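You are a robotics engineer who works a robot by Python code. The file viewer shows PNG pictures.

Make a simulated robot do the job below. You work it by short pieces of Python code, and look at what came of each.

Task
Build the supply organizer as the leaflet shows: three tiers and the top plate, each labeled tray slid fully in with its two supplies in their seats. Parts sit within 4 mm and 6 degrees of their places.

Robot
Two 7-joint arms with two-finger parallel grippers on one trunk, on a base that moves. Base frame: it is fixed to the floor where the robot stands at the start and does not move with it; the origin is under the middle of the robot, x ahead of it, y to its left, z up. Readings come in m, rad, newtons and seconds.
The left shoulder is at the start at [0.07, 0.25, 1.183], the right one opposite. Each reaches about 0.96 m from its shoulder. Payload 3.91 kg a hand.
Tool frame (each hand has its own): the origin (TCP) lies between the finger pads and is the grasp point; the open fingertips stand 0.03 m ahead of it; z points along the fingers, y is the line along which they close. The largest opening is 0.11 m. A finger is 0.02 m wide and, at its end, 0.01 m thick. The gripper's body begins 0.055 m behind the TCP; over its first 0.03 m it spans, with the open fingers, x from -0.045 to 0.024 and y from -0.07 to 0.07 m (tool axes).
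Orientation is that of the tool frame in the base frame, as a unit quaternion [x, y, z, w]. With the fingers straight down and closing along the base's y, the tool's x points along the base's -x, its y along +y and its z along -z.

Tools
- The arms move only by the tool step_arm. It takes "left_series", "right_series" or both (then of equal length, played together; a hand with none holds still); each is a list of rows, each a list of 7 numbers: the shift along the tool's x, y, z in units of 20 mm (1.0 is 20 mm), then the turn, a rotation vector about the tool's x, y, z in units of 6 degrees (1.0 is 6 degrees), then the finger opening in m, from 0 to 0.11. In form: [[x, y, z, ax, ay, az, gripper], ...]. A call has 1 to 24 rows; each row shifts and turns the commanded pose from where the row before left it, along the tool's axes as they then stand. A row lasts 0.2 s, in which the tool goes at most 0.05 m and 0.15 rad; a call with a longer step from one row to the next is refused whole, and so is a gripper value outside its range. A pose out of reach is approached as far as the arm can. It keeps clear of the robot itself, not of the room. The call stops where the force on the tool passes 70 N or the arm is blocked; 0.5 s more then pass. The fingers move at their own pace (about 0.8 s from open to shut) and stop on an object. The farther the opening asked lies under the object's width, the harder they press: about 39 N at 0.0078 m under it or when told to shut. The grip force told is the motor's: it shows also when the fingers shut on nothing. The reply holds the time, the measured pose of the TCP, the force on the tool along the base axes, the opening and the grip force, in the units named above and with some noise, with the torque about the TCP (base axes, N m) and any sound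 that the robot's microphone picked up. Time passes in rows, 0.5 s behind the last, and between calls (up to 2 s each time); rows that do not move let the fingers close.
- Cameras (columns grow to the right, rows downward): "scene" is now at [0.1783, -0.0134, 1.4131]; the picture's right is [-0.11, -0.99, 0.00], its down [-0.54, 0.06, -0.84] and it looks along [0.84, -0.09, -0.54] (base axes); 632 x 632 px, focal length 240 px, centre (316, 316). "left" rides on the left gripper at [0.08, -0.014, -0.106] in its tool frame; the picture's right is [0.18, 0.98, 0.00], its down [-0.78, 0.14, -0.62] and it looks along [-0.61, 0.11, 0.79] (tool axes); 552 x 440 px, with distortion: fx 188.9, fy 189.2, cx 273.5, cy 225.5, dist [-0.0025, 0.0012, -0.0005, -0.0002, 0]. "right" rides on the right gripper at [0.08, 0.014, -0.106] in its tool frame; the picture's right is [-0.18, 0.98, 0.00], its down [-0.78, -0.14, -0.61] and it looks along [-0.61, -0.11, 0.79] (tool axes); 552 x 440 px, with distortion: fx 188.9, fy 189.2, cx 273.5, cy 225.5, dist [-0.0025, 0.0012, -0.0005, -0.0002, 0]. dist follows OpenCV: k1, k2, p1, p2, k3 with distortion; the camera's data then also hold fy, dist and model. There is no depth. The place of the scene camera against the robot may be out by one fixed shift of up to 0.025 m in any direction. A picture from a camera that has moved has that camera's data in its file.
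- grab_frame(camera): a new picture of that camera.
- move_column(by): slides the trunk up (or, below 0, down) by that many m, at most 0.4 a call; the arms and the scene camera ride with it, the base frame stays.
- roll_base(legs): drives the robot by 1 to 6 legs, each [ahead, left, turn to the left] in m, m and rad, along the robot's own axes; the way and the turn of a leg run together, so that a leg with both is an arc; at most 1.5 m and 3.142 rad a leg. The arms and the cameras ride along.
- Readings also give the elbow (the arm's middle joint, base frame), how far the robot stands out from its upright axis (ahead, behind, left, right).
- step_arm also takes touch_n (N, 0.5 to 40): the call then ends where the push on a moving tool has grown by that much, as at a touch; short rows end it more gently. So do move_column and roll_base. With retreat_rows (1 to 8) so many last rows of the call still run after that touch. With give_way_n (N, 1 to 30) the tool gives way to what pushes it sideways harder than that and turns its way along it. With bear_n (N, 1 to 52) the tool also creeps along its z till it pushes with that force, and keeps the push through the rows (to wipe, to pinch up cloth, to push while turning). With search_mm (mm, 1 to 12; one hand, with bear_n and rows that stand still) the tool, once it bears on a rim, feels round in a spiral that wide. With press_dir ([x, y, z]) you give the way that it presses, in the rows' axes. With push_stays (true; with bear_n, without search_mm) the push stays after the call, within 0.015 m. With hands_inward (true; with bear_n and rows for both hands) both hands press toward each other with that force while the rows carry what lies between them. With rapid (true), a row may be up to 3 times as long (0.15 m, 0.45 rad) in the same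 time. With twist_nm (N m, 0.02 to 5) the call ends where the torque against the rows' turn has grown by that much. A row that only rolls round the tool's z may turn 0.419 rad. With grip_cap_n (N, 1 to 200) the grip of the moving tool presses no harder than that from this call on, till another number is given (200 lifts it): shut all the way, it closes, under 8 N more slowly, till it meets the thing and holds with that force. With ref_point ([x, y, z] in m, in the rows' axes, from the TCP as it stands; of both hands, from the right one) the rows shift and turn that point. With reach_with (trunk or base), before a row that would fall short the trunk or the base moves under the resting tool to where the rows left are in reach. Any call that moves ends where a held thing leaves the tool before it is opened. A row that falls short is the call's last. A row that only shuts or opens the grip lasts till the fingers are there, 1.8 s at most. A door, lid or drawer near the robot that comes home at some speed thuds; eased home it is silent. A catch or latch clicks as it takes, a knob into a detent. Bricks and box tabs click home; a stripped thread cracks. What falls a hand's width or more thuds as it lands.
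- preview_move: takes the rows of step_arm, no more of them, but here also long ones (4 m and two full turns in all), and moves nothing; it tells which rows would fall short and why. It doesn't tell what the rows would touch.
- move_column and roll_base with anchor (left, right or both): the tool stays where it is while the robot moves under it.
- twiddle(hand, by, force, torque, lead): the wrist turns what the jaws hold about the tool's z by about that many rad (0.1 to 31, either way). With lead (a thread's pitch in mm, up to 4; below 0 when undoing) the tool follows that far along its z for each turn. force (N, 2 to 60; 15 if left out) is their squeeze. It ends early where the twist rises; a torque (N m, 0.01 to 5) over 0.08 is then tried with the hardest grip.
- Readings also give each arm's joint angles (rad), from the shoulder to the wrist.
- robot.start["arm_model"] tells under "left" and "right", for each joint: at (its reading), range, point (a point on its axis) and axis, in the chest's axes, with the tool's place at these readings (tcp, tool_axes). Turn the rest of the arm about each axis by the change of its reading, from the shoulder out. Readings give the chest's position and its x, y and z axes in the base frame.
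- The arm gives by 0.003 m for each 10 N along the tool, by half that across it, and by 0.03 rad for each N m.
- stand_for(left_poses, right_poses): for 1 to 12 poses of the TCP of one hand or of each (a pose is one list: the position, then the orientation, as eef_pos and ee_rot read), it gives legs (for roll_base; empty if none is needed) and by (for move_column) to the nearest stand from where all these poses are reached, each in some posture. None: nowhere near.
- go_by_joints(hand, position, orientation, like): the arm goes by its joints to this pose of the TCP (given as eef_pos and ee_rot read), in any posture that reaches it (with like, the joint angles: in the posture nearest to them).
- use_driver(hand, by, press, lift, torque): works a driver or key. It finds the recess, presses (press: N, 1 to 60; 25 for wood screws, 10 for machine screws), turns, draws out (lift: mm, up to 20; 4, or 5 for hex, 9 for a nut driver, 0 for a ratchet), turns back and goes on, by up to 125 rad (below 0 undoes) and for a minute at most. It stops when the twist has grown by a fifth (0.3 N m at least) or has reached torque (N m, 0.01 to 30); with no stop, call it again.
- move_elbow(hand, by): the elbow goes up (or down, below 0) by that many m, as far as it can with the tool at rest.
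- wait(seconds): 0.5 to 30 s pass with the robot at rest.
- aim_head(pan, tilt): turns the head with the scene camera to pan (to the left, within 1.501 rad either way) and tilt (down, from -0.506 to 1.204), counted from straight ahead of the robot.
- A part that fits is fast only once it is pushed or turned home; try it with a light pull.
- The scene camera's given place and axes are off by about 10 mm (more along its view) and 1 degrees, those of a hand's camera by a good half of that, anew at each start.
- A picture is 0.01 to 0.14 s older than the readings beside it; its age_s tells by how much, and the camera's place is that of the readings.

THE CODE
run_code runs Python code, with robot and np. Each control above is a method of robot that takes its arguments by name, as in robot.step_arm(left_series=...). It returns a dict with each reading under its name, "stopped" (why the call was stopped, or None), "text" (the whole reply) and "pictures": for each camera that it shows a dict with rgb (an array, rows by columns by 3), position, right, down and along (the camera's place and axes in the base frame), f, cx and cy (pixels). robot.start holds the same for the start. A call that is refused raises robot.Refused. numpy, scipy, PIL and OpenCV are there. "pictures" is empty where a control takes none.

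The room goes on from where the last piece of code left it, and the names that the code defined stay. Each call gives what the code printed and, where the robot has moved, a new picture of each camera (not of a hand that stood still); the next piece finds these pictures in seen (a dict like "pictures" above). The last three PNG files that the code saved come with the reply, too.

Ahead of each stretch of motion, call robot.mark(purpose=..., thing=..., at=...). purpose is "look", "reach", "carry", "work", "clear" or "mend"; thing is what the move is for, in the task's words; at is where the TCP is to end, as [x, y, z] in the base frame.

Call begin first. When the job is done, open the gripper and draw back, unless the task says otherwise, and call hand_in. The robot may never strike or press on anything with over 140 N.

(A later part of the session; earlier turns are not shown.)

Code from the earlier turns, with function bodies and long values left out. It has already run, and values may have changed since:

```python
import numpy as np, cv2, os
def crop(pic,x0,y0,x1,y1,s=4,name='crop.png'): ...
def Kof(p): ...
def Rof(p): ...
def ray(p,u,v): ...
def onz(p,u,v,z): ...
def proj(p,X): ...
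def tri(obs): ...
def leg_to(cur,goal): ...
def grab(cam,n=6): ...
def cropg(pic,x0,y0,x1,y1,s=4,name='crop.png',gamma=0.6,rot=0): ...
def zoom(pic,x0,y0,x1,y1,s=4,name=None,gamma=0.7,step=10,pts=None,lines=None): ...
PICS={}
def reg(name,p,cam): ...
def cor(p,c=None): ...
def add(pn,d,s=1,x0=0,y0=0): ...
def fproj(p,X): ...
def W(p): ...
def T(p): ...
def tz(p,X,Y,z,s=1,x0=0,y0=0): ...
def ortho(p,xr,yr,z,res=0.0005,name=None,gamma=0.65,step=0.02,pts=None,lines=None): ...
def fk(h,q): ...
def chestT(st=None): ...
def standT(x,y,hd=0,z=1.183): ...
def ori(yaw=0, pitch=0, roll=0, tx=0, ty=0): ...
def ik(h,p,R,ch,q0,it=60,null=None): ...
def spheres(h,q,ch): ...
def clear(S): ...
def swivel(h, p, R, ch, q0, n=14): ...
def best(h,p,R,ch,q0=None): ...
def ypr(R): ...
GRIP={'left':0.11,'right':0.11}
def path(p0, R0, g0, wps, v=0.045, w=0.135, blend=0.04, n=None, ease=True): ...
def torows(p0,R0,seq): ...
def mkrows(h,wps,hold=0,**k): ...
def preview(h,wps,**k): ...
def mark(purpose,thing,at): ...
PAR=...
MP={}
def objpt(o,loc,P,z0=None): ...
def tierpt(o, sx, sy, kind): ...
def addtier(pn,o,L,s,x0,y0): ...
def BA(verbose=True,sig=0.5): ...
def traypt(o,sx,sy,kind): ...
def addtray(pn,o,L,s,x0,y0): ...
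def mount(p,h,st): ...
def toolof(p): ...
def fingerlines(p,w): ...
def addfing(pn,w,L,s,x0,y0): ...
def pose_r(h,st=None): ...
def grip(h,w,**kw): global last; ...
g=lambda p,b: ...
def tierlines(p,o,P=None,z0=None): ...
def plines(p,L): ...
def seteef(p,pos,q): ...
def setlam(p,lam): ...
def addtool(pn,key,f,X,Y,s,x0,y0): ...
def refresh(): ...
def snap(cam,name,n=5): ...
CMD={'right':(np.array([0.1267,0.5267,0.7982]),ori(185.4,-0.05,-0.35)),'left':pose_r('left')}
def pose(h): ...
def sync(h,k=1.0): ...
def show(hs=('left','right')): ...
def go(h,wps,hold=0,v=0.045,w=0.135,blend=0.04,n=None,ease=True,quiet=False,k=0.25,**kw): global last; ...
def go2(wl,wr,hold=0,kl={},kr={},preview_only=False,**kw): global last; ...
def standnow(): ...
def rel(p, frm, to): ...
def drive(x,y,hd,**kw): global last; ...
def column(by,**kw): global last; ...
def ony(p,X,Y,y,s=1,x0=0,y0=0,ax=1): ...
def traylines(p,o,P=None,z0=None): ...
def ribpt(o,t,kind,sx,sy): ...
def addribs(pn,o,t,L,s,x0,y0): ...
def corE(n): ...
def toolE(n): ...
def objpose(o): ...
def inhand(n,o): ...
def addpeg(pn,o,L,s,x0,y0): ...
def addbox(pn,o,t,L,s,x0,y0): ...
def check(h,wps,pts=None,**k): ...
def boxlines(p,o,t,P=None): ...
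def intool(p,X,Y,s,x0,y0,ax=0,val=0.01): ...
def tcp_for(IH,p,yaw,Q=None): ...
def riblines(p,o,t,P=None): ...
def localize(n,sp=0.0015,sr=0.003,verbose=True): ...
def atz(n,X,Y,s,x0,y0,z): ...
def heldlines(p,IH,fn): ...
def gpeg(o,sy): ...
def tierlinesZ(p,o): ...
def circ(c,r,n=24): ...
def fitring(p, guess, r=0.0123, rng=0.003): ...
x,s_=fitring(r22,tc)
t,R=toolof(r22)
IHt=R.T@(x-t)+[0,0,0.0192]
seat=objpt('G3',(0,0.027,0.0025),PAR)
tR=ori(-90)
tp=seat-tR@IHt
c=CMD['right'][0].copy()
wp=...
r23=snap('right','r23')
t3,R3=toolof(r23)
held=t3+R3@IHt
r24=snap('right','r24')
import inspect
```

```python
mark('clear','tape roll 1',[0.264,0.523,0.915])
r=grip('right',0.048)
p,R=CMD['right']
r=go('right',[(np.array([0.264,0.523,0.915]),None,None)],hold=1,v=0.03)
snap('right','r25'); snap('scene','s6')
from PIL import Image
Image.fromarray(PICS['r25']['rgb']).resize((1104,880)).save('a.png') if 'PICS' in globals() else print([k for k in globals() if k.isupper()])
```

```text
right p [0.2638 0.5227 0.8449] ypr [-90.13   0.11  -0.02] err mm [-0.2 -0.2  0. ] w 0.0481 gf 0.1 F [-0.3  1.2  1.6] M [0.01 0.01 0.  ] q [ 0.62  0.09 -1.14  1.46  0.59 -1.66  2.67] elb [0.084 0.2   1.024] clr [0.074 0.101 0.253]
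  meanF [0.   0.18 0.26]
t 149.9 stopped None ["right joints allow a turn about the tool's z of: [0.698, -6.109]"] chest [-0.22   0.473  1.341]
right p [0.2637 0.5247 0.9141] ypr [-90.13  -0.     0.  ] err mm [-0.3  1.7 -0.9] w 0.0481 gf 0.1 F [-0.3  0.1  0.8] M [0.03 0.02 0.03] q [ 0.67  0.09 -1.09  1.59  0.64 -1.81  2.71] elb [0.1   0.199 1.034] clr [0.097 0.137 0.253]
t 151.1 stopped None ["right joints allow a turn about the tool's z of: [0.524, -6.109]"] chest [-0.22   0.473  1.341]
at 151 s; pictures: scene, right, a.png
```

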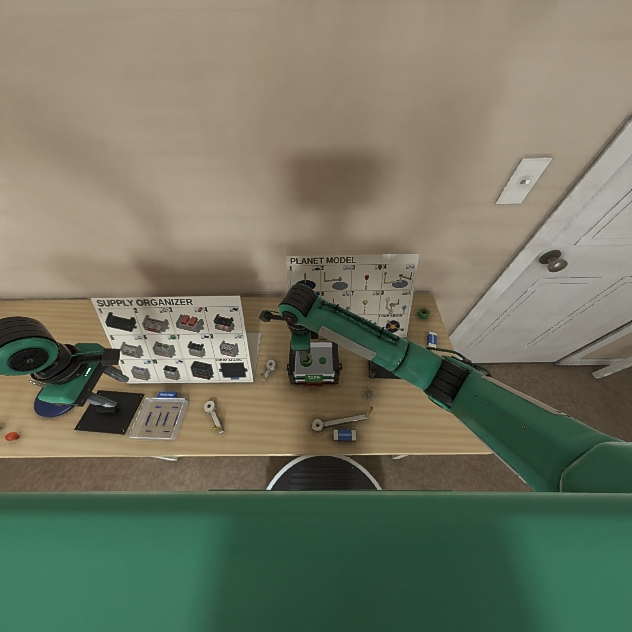

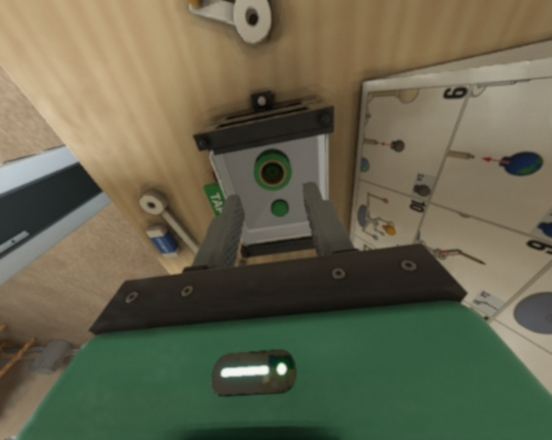

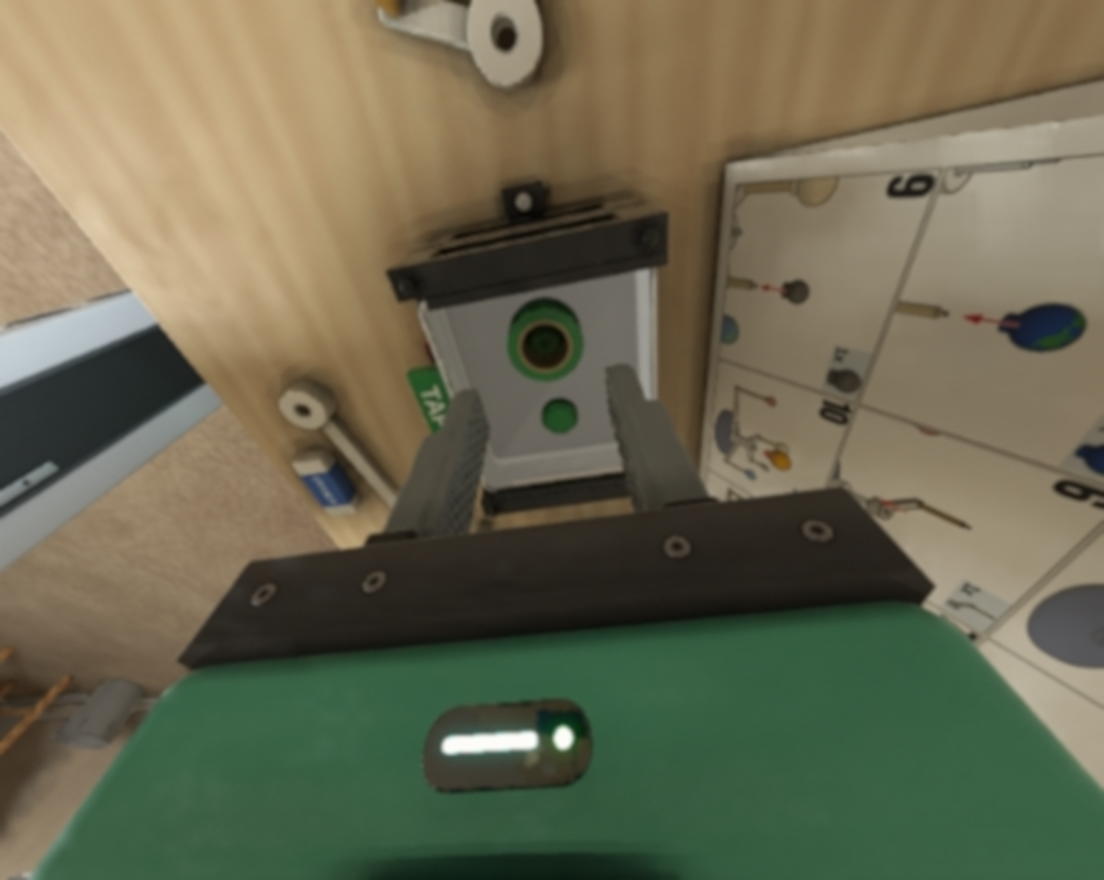

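```python
p=PICS['r25']
print(fitring(p,np.array([0.2638,0.5235,0.8252])))
L=circ([0.2638,0.5235,0.8252],0.02) if False else None
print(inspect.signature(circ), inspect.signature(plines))
zoom(p,230,120,330,240,8,'a.png',0.7)
ps=PICS['s6']
ortho(ps,(0.28,0.58),(-0.05,0.25),0.779,res=0.0005,name='b.png')
```

```text
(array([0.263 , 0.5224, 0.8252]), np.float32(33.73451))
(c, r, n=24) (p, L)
at 151 s; pictures: a.png, b.png
```

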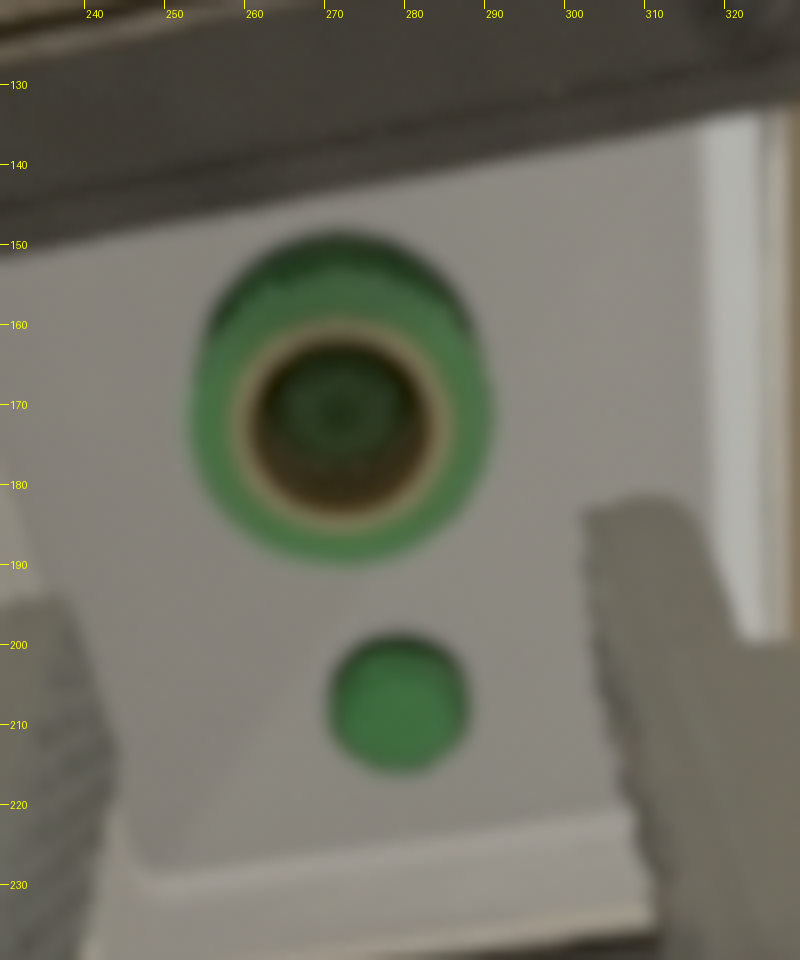

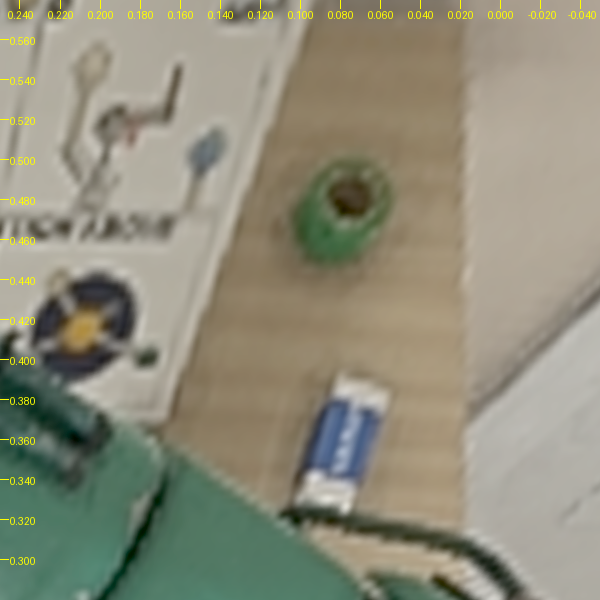

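```python
t2=np.array([0.483,0.0755,0.779])
for yaw in (45,60,75,90):
    wps=[(np.array([0.27,0.30,0.935]),ori(-15,0,0),None),(np.array([0.36,0.09,0.92]),ori(yaw-10,0,0),None),(np.array([t2[0],t2[1],0.865]),ori(yaw,0,0),0.056),(np.array([t2[0],t2[1],0.797]),ori(yaw,0,0),0.056)]
    print(yaw); print(check('right',wps)); print(preview('right',wps))
```

```text
45
22 rows; min clr [0.108 0.002 0.039] at [ 0 20 21] ik True q [ 0.97  0.47 -1.25  0.62  1.24 -1.16 -0.67]
None
22 every row is in reach
None
60
24 rows; min clr [0.108 0.011 0.033] at [ 0 23 23] ik True q [ 0.98  0.48 -1.28  0.61  1.26 -1.15 -0.93]
None
24 every row is in reach
None
75
26 rows; min clr [0.108 0.019 0.03 ] at [ 0 25 25] ik True q [ 0.99  0.48 -1.31  0.61  1.28 -1.14 -1.19]
None
26 every row is in reach
None
90
28 rows; min clr [0.108 0.019 0.031] at [ 0 27 27] ik True q [ 0.99  0.48 -1.33  0.61  1.3  -1.14 -1.45]
None
28 every row is in reach
None
at 151 s; pictures: scene
```

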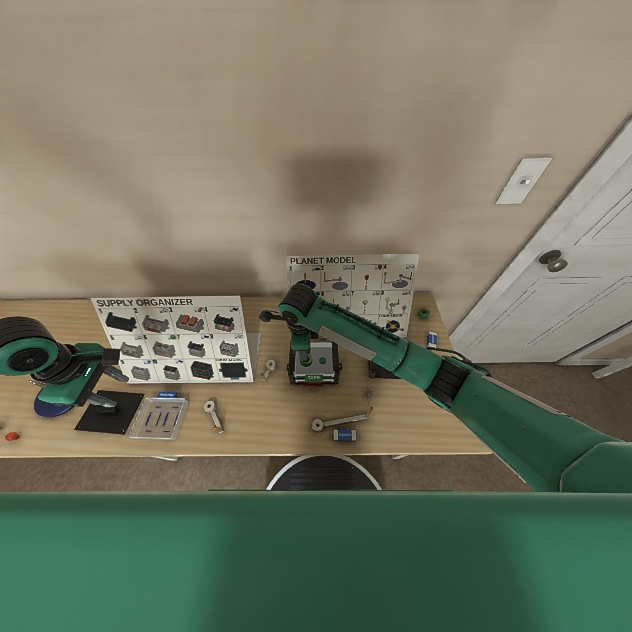

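```python
yaw=80
wps=[(np.array([0.265,0.30,0.935]),ori(-15,0,0),None),(np.array([0.36,0.09,0.92]),ori(yaw-20,0,0),None),(np.array([t2[0]-0.002,t2[1]-0.002,0.86]),ori(yaw,0,0),0.056)]
check('right',wps,w=0.147)
mark('reach','tape roll 2',[t2[0],t2[1],0.797])
r=go('right',wps,hold=1,w=0.147)
snap('right','r26'); snap('scene','s7')
p=PICS['r26']
Image.fromarray(p['rgb']).resize((1104,880),Image.LANCZOS).save('a.png')
print(fitring(p,t2,rng=0.008))
```

```text
22 rows; min clr [0.109 0.036 0.032] at [ 0 20 21] ik True q [ 1.04  0.6  -1.31  0.86  1.28 -1.25 -1.16]
right p [0.4819 0.0758 0.8611] ypr [79.9  -0.24 -0.09] err mm [0.9 2.3 1.1] w 0.0559 gf 0.1 F [ 0.7 -0.7  0.9] M [-0.02  0.02  0.  ] q [ 1.03  0.62 -1.31  0.91  1.26 -1.25 -1.12] elb [ 0.136 -0.     1.173] clr [0.567 0.034 0.035]
t 156.7 stopped None ["right joints allow a turn about the tool's z of: [4.189, -1.745]"] chest [-0.219  0.47   1.341]
(array([0.4787, 0.0725, 0.779 ]), np.float32(42.533062))
at 157 s; pictures: scene, right, a.png
```

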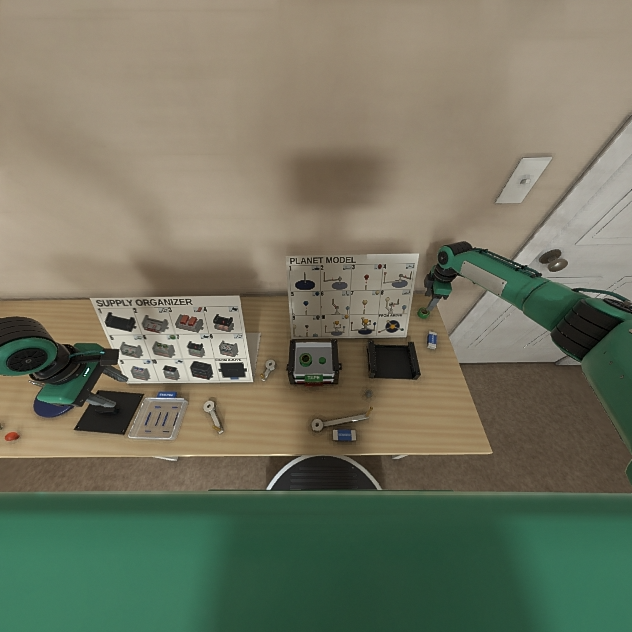

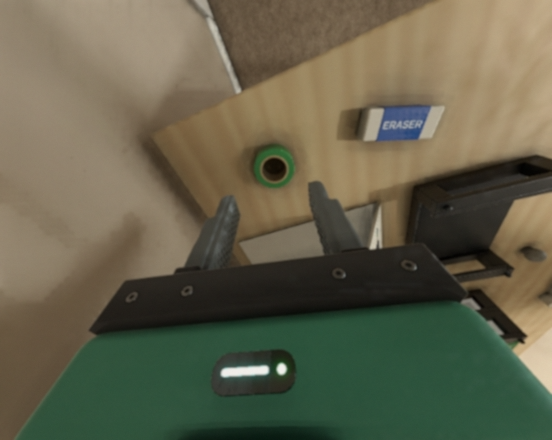

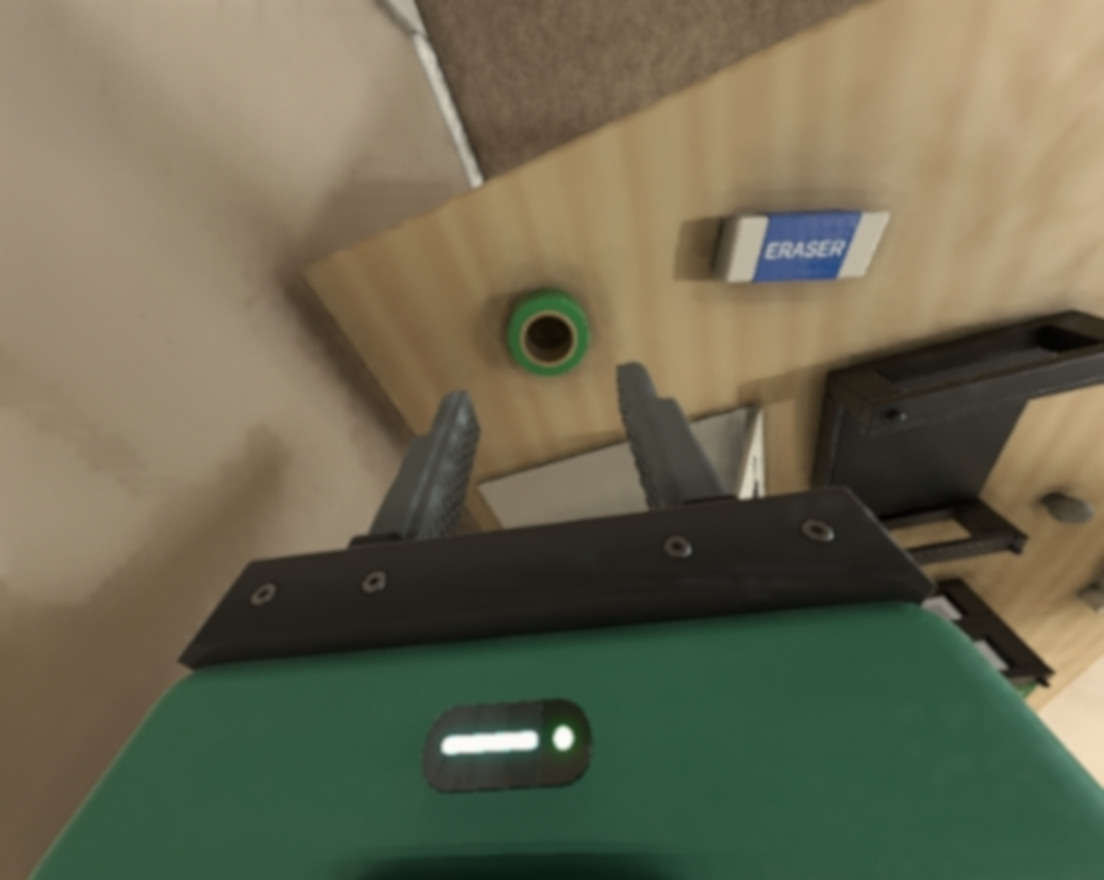

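```python
c,_=fitring(p,t2,rng=0.008)
L=plines(p,[circ(c,0.0123),circ(c,0.02),circ(c-[0,0,0.019],0.02)]) if False else None
try:
    L=plines(p,circ(c,0.0123)+circ(c,0.02))
except Exception as e: print(e)
zoom(p,240,130,310,200,10,'a.png',0.7,lines=L)
zoom(p,345,90,455,155,9,'b.png',0.7)
```

```text
matmul: Input operand 1 has a mismatch in its core dimension 0, with gufunc signature (n?,k),(k,m?)->(n?,m?) (size 3 is different from 8)
at 157 s; pictures: a.png, b.png
```

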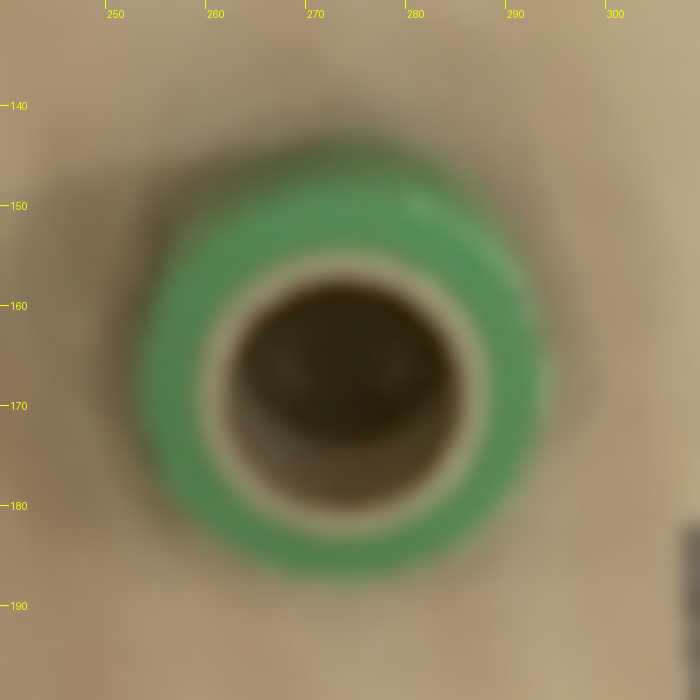

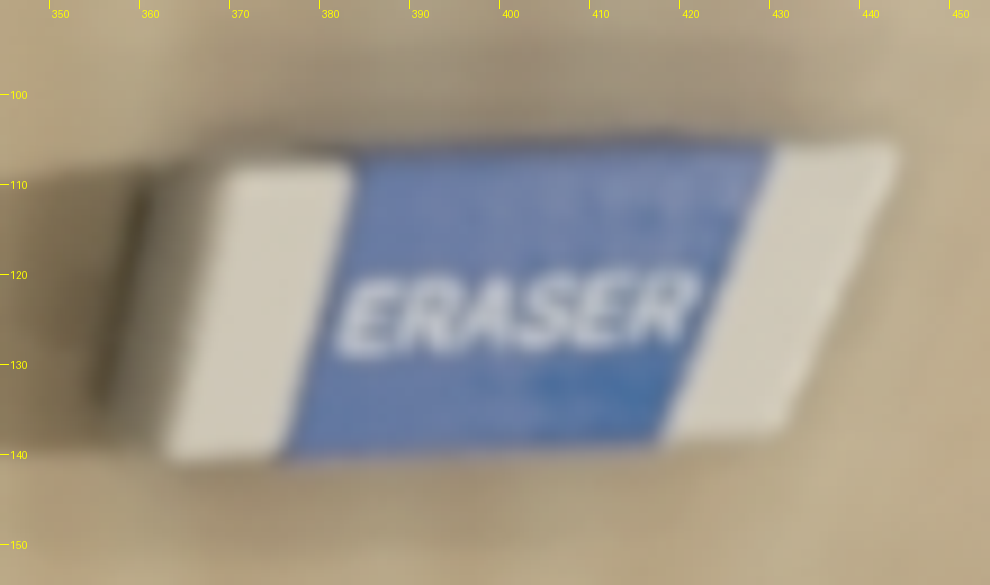

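```python
print(tz(p,342,395,0.779,10,240,130))
for z in (0.772,0.776,0.779):
    print(z,[np.round(tz(p,x,y,z,9,345,90),4) for x,y in [(225,168),(903,142),(787,436),(161,462)]])
print([np.round(tz(p,x,y,0.76,9,345,90),4) for x,y in [(150,190),(100,410)]])
t2=c.copy()
r=go('right',[(np.array([t2[0],t2[1],0.83]),None,None),(np.array([t2[0],t2[1],0.798]),None,0.056)],hold=1,v=0.022)
snap('right','r27')
print(fitring(PICS['r27'],t2,rng=0.004))
```

```text
[0.4787 0.0719 0.779 ]
0.772 [array([0.383 , 0.0527, 0.772 ]), array([0.3219, 0.0731, 0.772 ]), array([0.3289, 0.0983, 0.772 ]), array([0.3909, 0.0781, 0.772 ])]
0.776 [array([0.3845, 0.0517, 0.776 ]), array([0.3247, 0.0717, 0.776 ]), array([0.3315, 0.0964, 0.776 ]), array([0.3922, 0.0766, 0.776 ])]
0.779 [array([0.3857, 0.051 , 0.779 ]), array([0.3268, 0.0706, 0.779 ]), array([0.3335, 0.0949, 0.779 ]), array([0.3933, 0.0754, 0.779 ])]
[array([0.3859, 0.055 , 0.76  ]), array([0.3928, 0.0747, 0.76  ])]
right p [0.4781 0.073  0.7969] ypr [79.9  -0.24 -0.09] err mm [-0.6  0.5 -1.1] w 0.0559 gf 0.1 F [ 0.6 -0.4  0.4] M [0.   0.03 0.03] q [ 0.97  0.52 -1.29  0.71  1.25 -1.15 -1.22] elb [0.141 0.033 1.143] clr [0.57  0.025 0.038]
t 158.1 stopped None ["right joints allow a turn about the tool's z of: [4.363, -1.745]"] chest [-0.219  0.47   1.341]
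(array([0.478 , 0.0713, 0.779 ]), np.float32(39.742054))
at 158 s; pictures: scene, right
```

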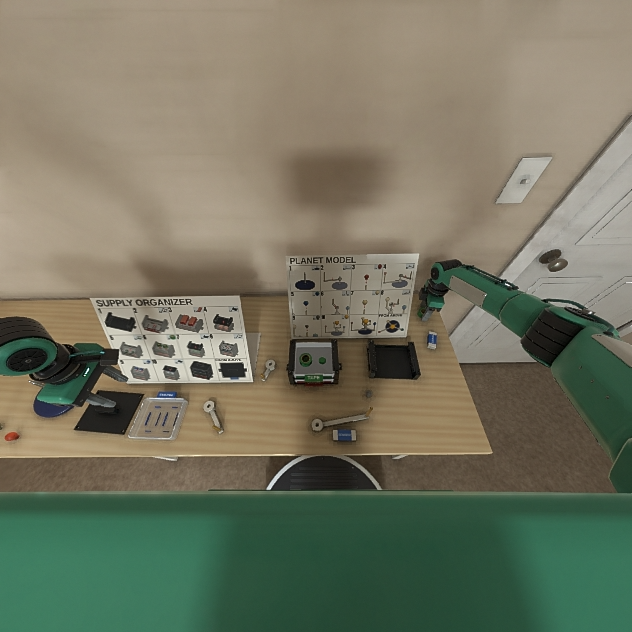

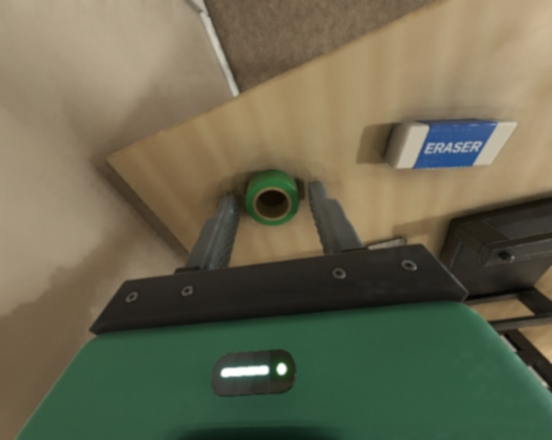

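```python
r=grip('right',0.0,grip_cap_n=18)
snap('right','r28'); p=PICS['r28']
x,q=fitring(p,np.array([0.478,0.0715,0.779]),rng=0.004)
print(x,q)
tt=toolof(p); print(tt)
zoom(p,230,160,320,240,9,'a.png',0.7)
```

```text
right p [0.4783 0.0731 0.7967] ypr [79.9  -0.1   0.13] err mm [-0.3  0.5 -1. ] w 0.04 gf 19.5 F [ 0.  -1.2 -0.3] M [ 0.01 -0.    0.01] q [ 0.97  0.52 -1.29  0.7   1.25 -1.16 -1.22] elb [0.14  0.033 1.144] clr [0.569 0.024 0.037]
  meanF [-0.18  0.17  0.09]
t 159.6 stopped None ["right joints allow a turn about the tool's z of: [4.363, -1.745]"] chest [-0.219  0.47   1.341]
[0.4783 0.0703 0.779 ] 31.648964
(array([0.4786, 0.0734, 0.7971]), array([[-0.1768, -0.9842, -0.0024],
       [-0.9842,  0.1768, -0.0013],
       [ 0.0017,  0.0022, -1.    ]]))
at 160 s; pictures: scene, right, a.png
```

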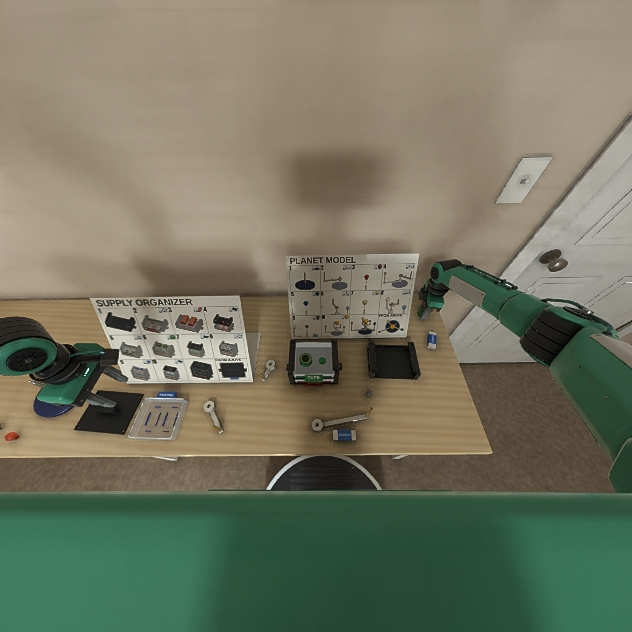

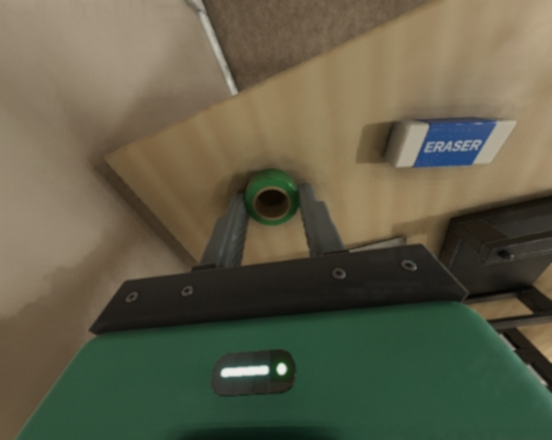

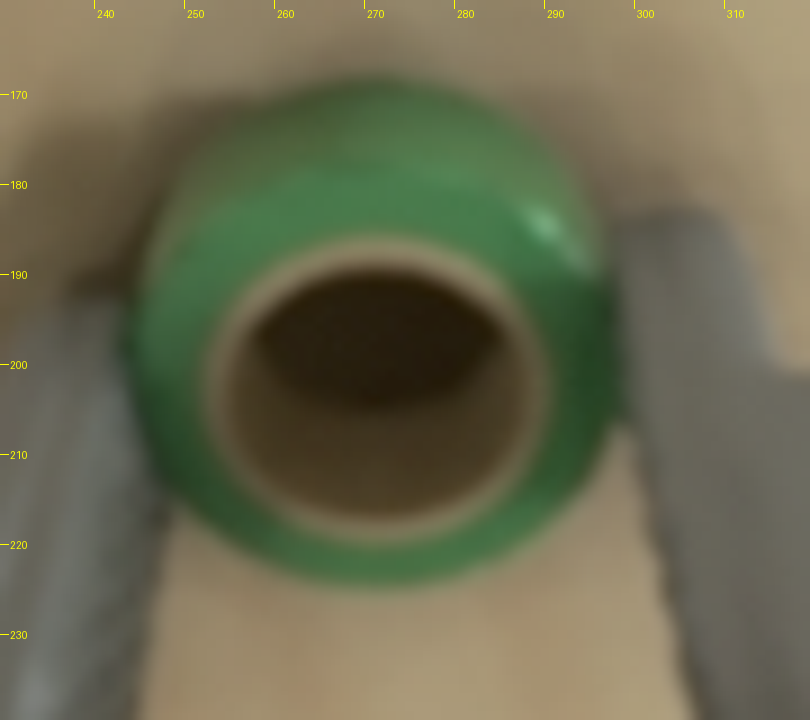

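```python
t,R=tt
IHt=R.T@(x-t)+np.array([0,0,0.0192]); print(IHt)
Rp=ori(80,0,0)
studR=np.array([0.2638,0.4694,0.806])
tgt=studR-Rp@IHt; print(tgt)
wps=[(np.array([0.475,0.07,0.86]),None,None),(np.array([0.35,0.09,0.915]),None,None),(np.array([0.268,0.30,0.925]),None,None),(np.array([tgt[0],tgt[1],0.915]),Rp,None),(np.array([tgt[0],tgt[1],0.862]),Rp,None)]
check('right',wps,blend=0.025)
mark('carry','tape roll 2',tgt)
r=go('right',wps,hold=2,blend=0.025)
snap('right','r29'); p=PICS['r29']
t,R=toolof(p)
g=t+R@(IHt-[0,0,0.0192]); x,q=fitring(p,g,rng=0.004); print(g,x,q)
zoom(p,170,100,400,270,4,'a.png',0.6,lines=tierlines(p,'T2')+traylines(p,'G3'))
```

```text
[ 0.0031 -0.0003  0.0373]
[0.264  0.4725 0.8433]
16 rows; min clr [0.184 0.03  0.036] at [15  0  0] ik True q [ 0.88  0.29 -1.46  1.59  0.91 -1.49 -0.11]
right p [0.2645 0.4732 0.8628] ypr [80.24  0.33 -0.15] err mm [0.5 0.7 0.8] w 0.04 gf 18.6 F [-0.4 -0.1 -0.4] M [0. 0. 0.] q [ 0.88  0.29 -1.47  1.6   0.91 -1.48 -0.1 ] elb [0.146 0.12  1.099] clr [0.186 0.11  0.252]
  meanF [ 0.45  0.09 -0.37]
t 163.8 stopped None ["right joints allow a turn about the tool's z of: [3.84, -3.142]"] chest [-0.22   0.471  1.342]
[0.2643 0.4704 0.8445] [0.2644 0.4704 0.8445] 16.60102
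at 164 s; pictures: scene, right, a.png
```

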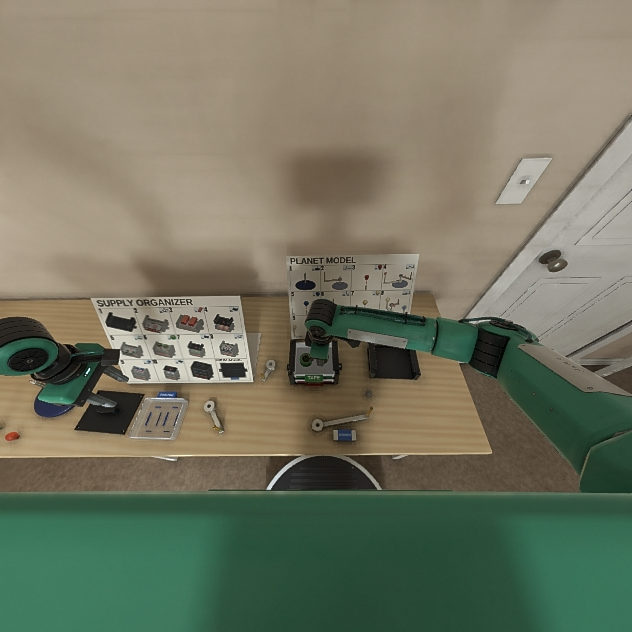

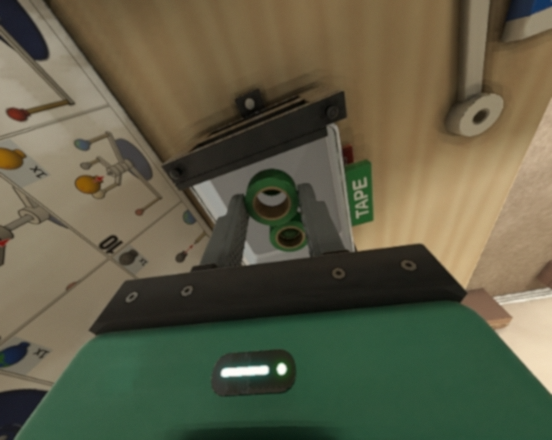

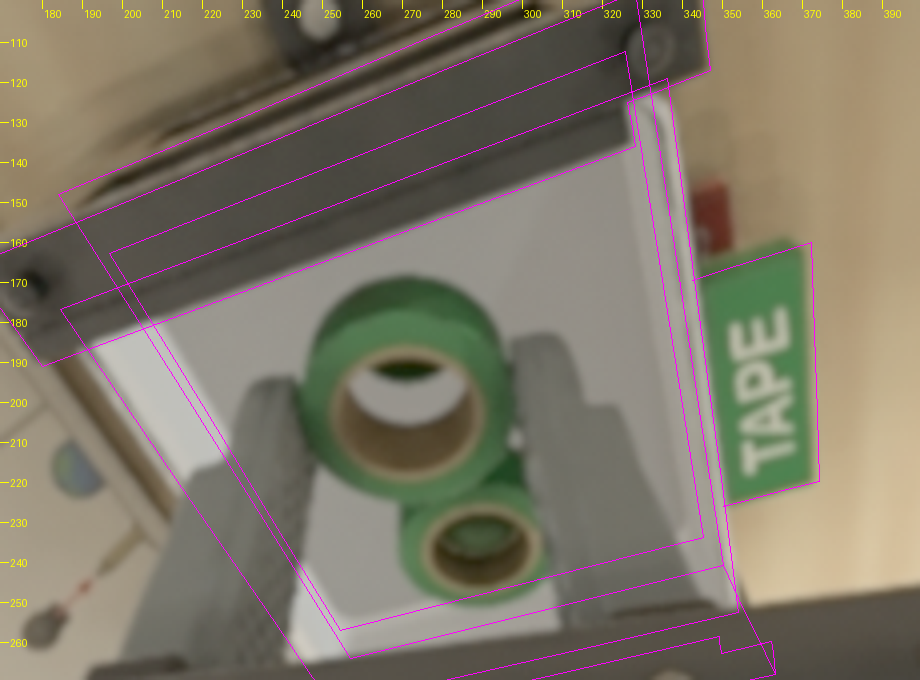

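```python
pc,Rc=CMD['right']
r=go('right',[(np.array([pc[0]-0.0004,pc[1]-0.0005,0.855]),None,None),(np.array([pc[0]-0.0004,pc[1]-0.0005,0.8425]),None,None)],hold=1,v=0.004,touch_n=4)
snap('right','r30'); p=PICS['r30']
t,R=toolof(p)
g=t+R@(IHt-[0,0,0.0192]); x,q=fitring(p,g,rng=0.004); print(g,x,q)
zoom(p,200,130,360,270,6,'a.png',0.6)
```

```text
right p [0.2641 0.4715 0.8442] ypr [80.24  0.22 -0.14] err mm [ 0.4 -0.7  1.7] w 0.04 gf 19.5 F [0.4 0.5 2.4] M [-0.06  0.05  0.  ] q [ 0.87  0.28 -1.48  1.57  0.89 -1.45 -0.12] elb [0.14  0.124 1.093] clr [0.183 0.102 0.253]
t 165.5 stopped None ["right joints allow a turn about the tool's z of: [3.84, -3.142]"] chest [-0.22   0.471  1.342]
[0.2643 0.4689 0.8265] [0.2644 0.4689 0.8265] 32.72667
at 166 s; pictures: scene, right, a.png
```

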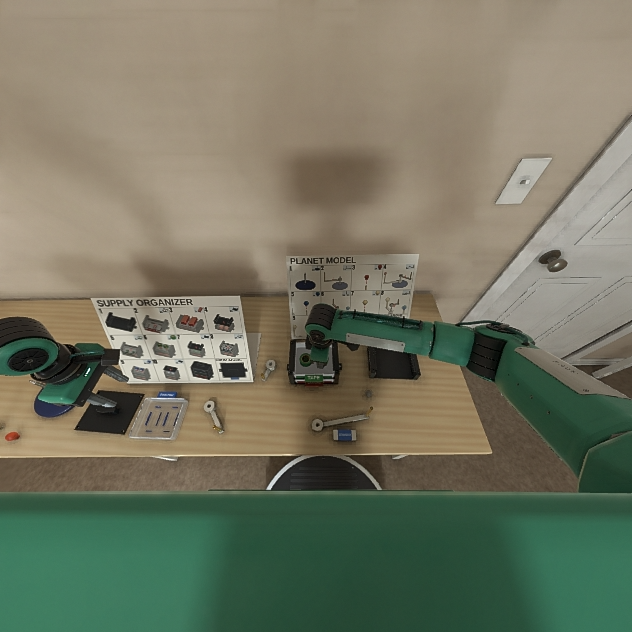

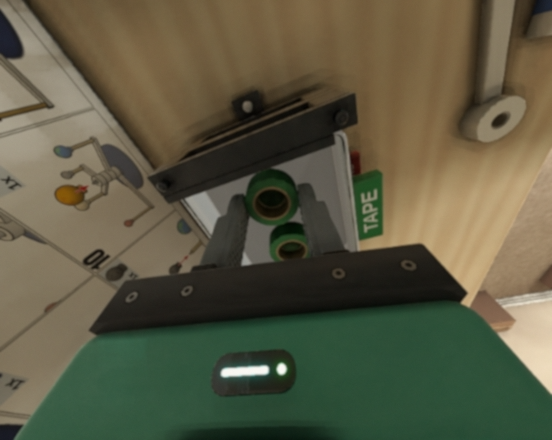

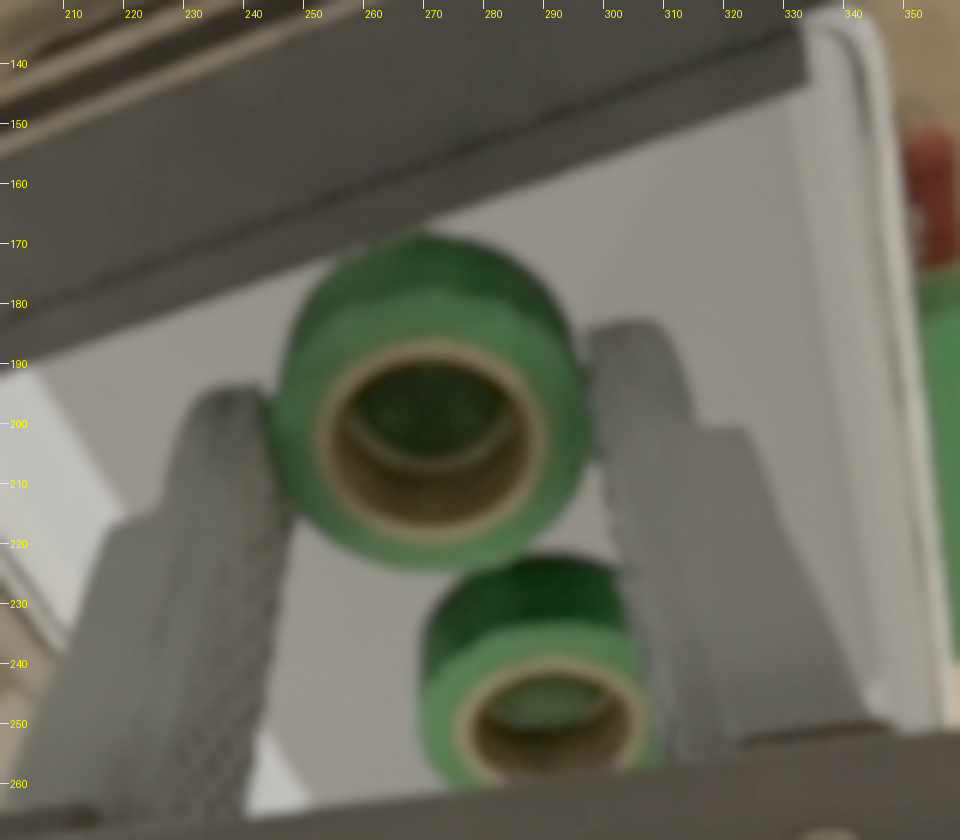

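```python
ps=PICS['s7']
zoom(ps,355,330,435,390,12,'a.png',0.45,lines=tierlines(ps,'D'))
p=PICS['r26']
zoom(p,400,140,552,300,6,'b.png',0.5,lines=tierlines(p,'D'))
p=PICS['r28']
zoom(p,430,180,552,330,6,'c.png',0.5,lines=tierlines(p,'D'))
import dis
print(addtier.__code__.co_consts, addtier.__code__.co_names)
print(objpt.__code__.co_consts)
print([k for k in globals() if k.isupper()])
```

```text
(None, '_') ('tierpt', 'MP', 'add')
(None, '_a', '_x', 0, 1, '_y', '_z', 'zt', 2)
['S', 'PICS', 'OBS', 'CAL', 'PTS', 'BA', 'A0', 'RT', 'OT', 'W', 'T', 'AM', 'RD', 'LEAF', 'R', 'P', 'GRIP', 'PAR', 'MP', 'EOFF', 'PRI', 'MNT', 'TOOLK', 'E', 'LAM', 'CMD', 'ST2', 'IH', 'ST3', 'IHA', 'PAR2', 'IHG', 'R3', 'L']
at 166 s; pictures: a.png, b.png, c.png
```

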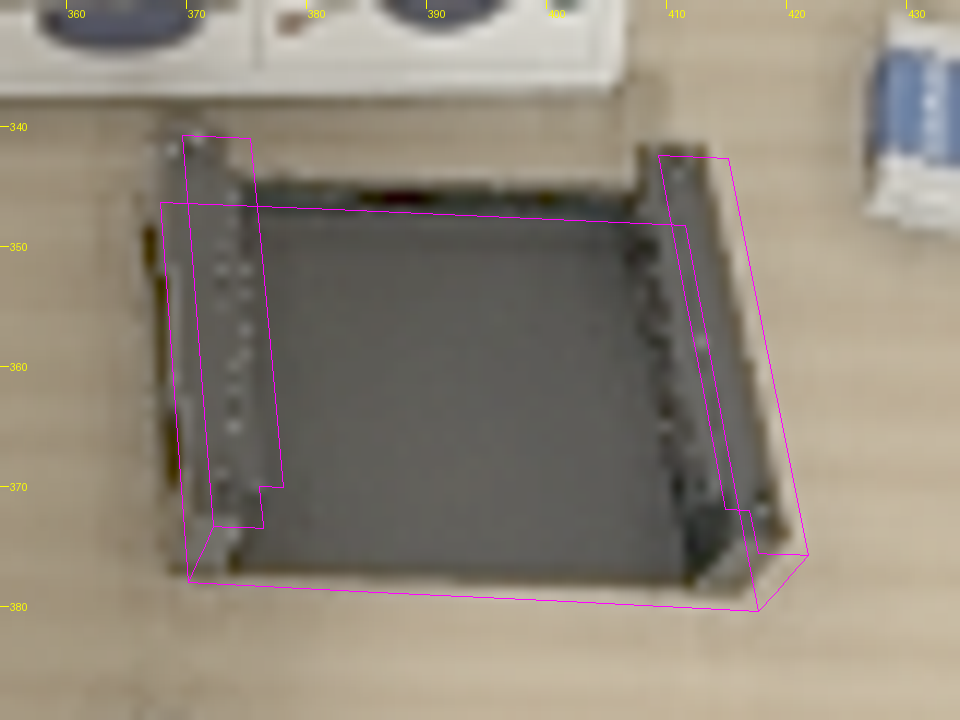

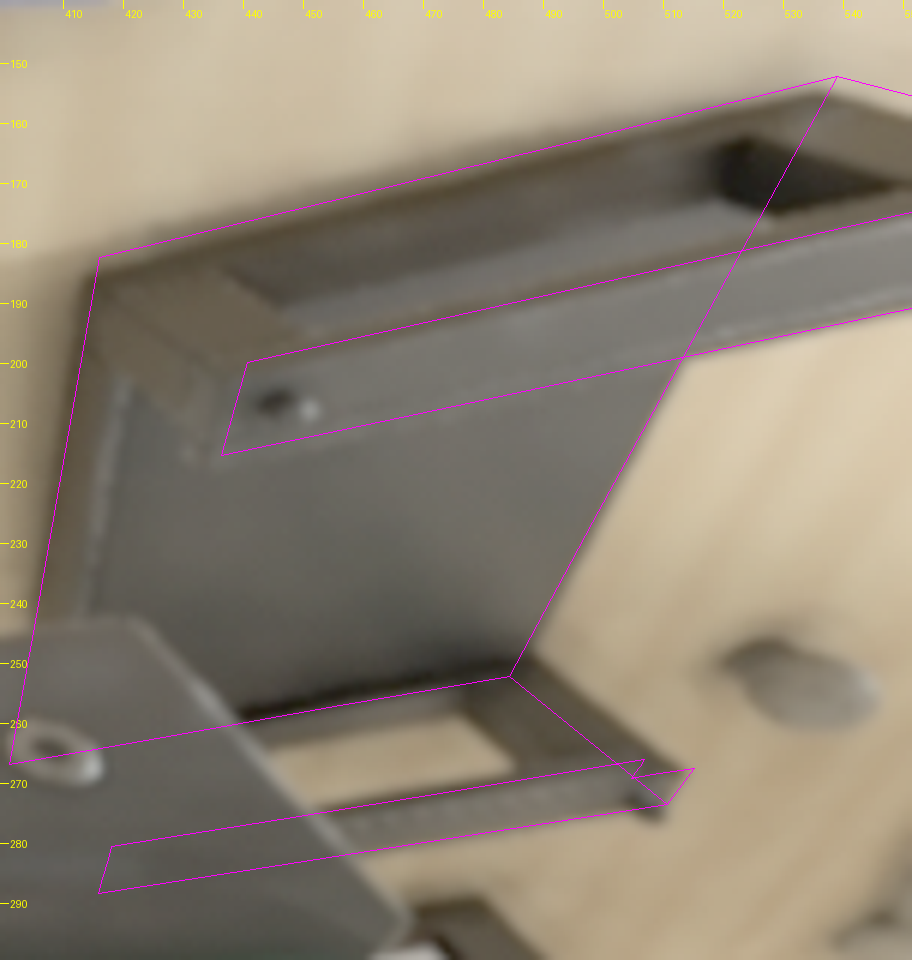

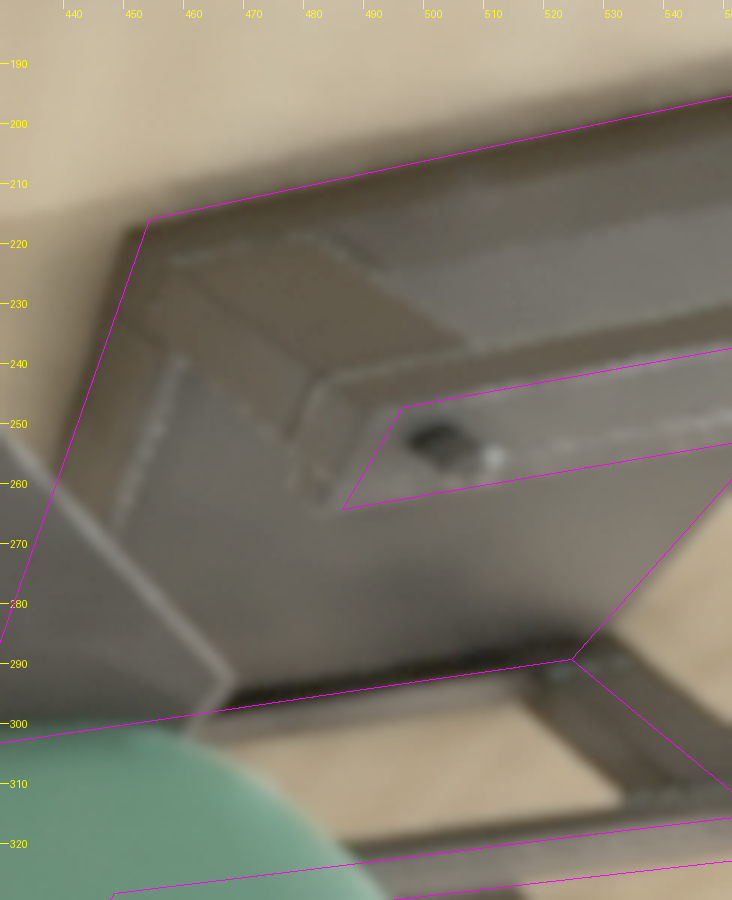

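```python
pc,Rc=CMD['right']
mark('clear','tape roll 2',[pc[0],pc[1],0.90])
r=grip('right',0.049)
PAR['D_x']+=0.002; PAR['D_y']+=0.001
gD=objpt('D',np.array([0,-0.0673,0.039]),PAR); print(gD)
yawD=np.degrees(PAR['D_a'])
mark('reach','third tier',gD)
wps=[(np.array([pc[0],pc[1],0.905]),None,None),(np.array([0.266,0.33,0.91]),ori(35,0,0),None),(np.array([gD[0],gD[1],0.89]),ori(yawD,0,0),0.044),(np.array([gD[0],gD[1],0.85]),ori(yawD,0,0),0.044)]
check('right',wps,blend=0.025)
r=go('right',wps,hold=1,blend=0.025)
snap('right','r31'); snap('scene','s8'); p=PICS['r31']
zoom(p,90,60,400,280,3,'a.png',0.5,lines=tierlines(p,'D'))
```

```text
right p [0.2637 0.4716 0.8441] ypr [80.13  0.11 -0.01] err mm [-0.1 -0.4  1.2] w 0.0489 gf 0.2 F [-0.2  0.6  0.2] M [ 0.01  0.03 -0.01] q [ 0.87  0.28 -1.48  1.56  0.89 -1.45 -0.12] elb [0.141 0.124 1.091] clr [0.184 0.101 0.252]
  meanF [ 0.27 -0.44  1.07]
t 166.1 stopped None ["right joints allow a turn about the tool's z of: [3.84, -3.142]"] chest [-0.22   0.471  1.341]
[0.2753 0.1661 0.799 ]
15 rows; min clr [0.185 0.097 0.249] at [0 0 2] ik True q [ 0.61  0.87 -1.09  1.73  0.95 -1.37  0.84]
right p [0.2745 0.1664 0.8514] ypr [-3.95 -0.23  0.12] err mm [-0.8  0.3  1.4] w 0.0448 gf 0.1 F [-0.1 -0.5 -0.8] M [ 0.01 -0.01  0.01] q [ 0.62  0.88 -1.11  1.75  0.96 -1.36  0.86] elb [ 0.005 -0.08   1.129] clr [0.449 0.127 0.269]
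t 169.6 stopped None ["right joints allow a turn about the tool's z of: [3.142, -4.014]"] chest [-0.22   0.469  1.341]
at 170 s; pictures: scene, right, a.png
```

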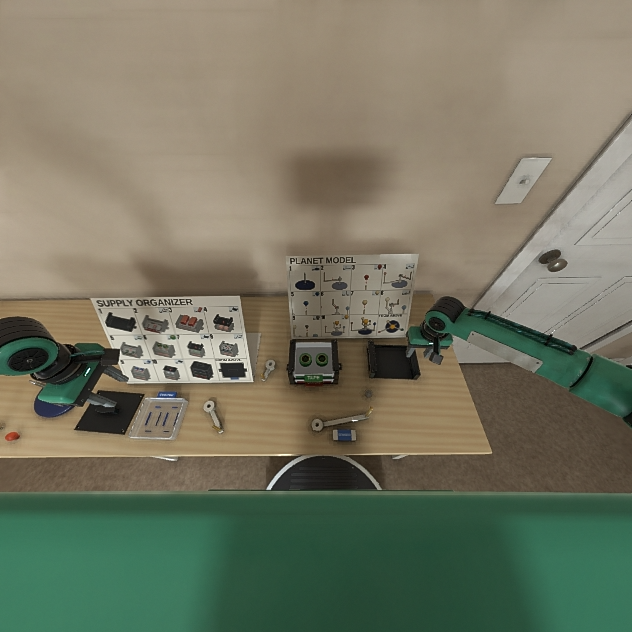

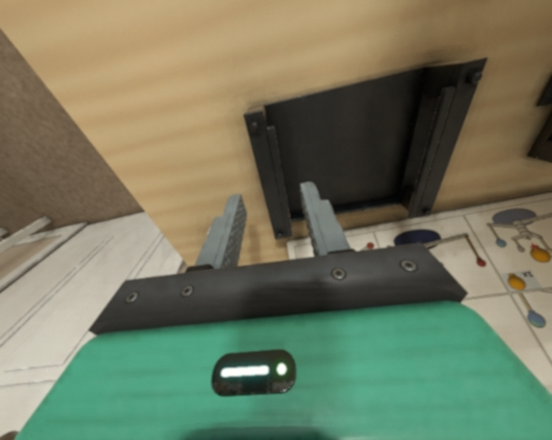

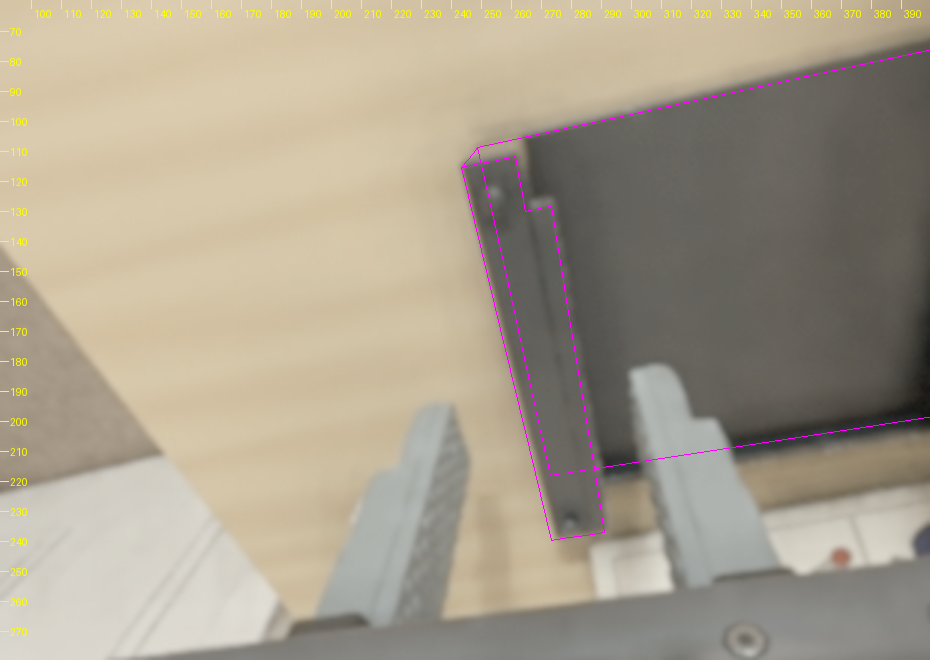

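```python
zoom(p,230,90,320,250,6,'a.png',0.45)
zoom(p,390,45,500,230,5,'b.png',0.45)
ps=PICS['s8']
zoom(ps,280,330,350,395,12,'c.png',0.6)
print({k:v for k,v in list(MP.items())[:12]})
print([k for k in MP if k.startswith('A3') or k.startswith('T2') or k.startswith('D_')])
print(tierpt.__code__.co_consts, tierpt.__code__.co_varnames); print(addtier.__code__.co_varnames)
```

```text
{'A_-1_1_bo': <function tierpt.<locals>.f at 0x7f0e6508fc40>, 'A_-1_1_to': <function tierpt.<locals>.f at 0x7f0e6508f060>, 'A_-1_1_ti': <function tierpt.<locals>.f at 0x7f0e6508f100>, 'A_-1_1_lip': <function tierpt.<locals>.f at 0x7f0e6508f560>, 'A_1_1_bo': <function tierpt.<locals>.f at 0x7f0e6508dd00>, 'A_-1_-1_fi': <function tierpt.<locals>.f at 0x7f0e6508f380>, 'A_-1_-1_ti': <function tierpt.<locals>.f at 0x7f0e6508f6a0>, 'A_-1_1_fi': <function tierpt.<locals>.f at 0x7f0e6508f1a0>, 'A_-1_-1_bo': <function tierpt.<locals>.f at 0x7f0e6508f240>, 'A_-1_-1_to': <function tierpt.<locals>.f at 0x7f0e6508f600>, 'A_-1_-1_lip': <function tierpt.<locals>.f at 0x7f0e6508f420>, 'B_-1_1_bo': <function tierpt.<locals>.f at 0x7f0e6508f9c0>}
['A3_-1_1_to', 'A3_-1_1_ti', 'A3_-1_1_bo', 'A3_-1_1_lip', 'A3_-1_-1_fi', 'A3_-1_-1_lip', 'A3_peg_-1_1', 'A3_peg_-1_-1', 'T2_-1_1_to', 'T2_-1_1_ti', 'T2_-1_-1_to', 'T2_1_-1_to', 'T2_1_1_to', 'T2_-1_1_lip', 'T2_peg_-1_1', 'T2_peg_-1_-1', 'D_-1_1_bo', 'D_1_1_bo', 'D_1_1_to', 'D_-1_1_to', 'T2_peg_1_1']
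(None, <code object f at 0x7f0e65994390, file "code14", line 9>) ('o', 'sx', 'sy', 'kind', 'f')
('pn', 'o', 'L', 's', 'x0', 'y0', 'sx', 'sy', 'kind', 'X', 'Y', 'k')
at 170 s; pictures: a.png, b.png, c.png
```

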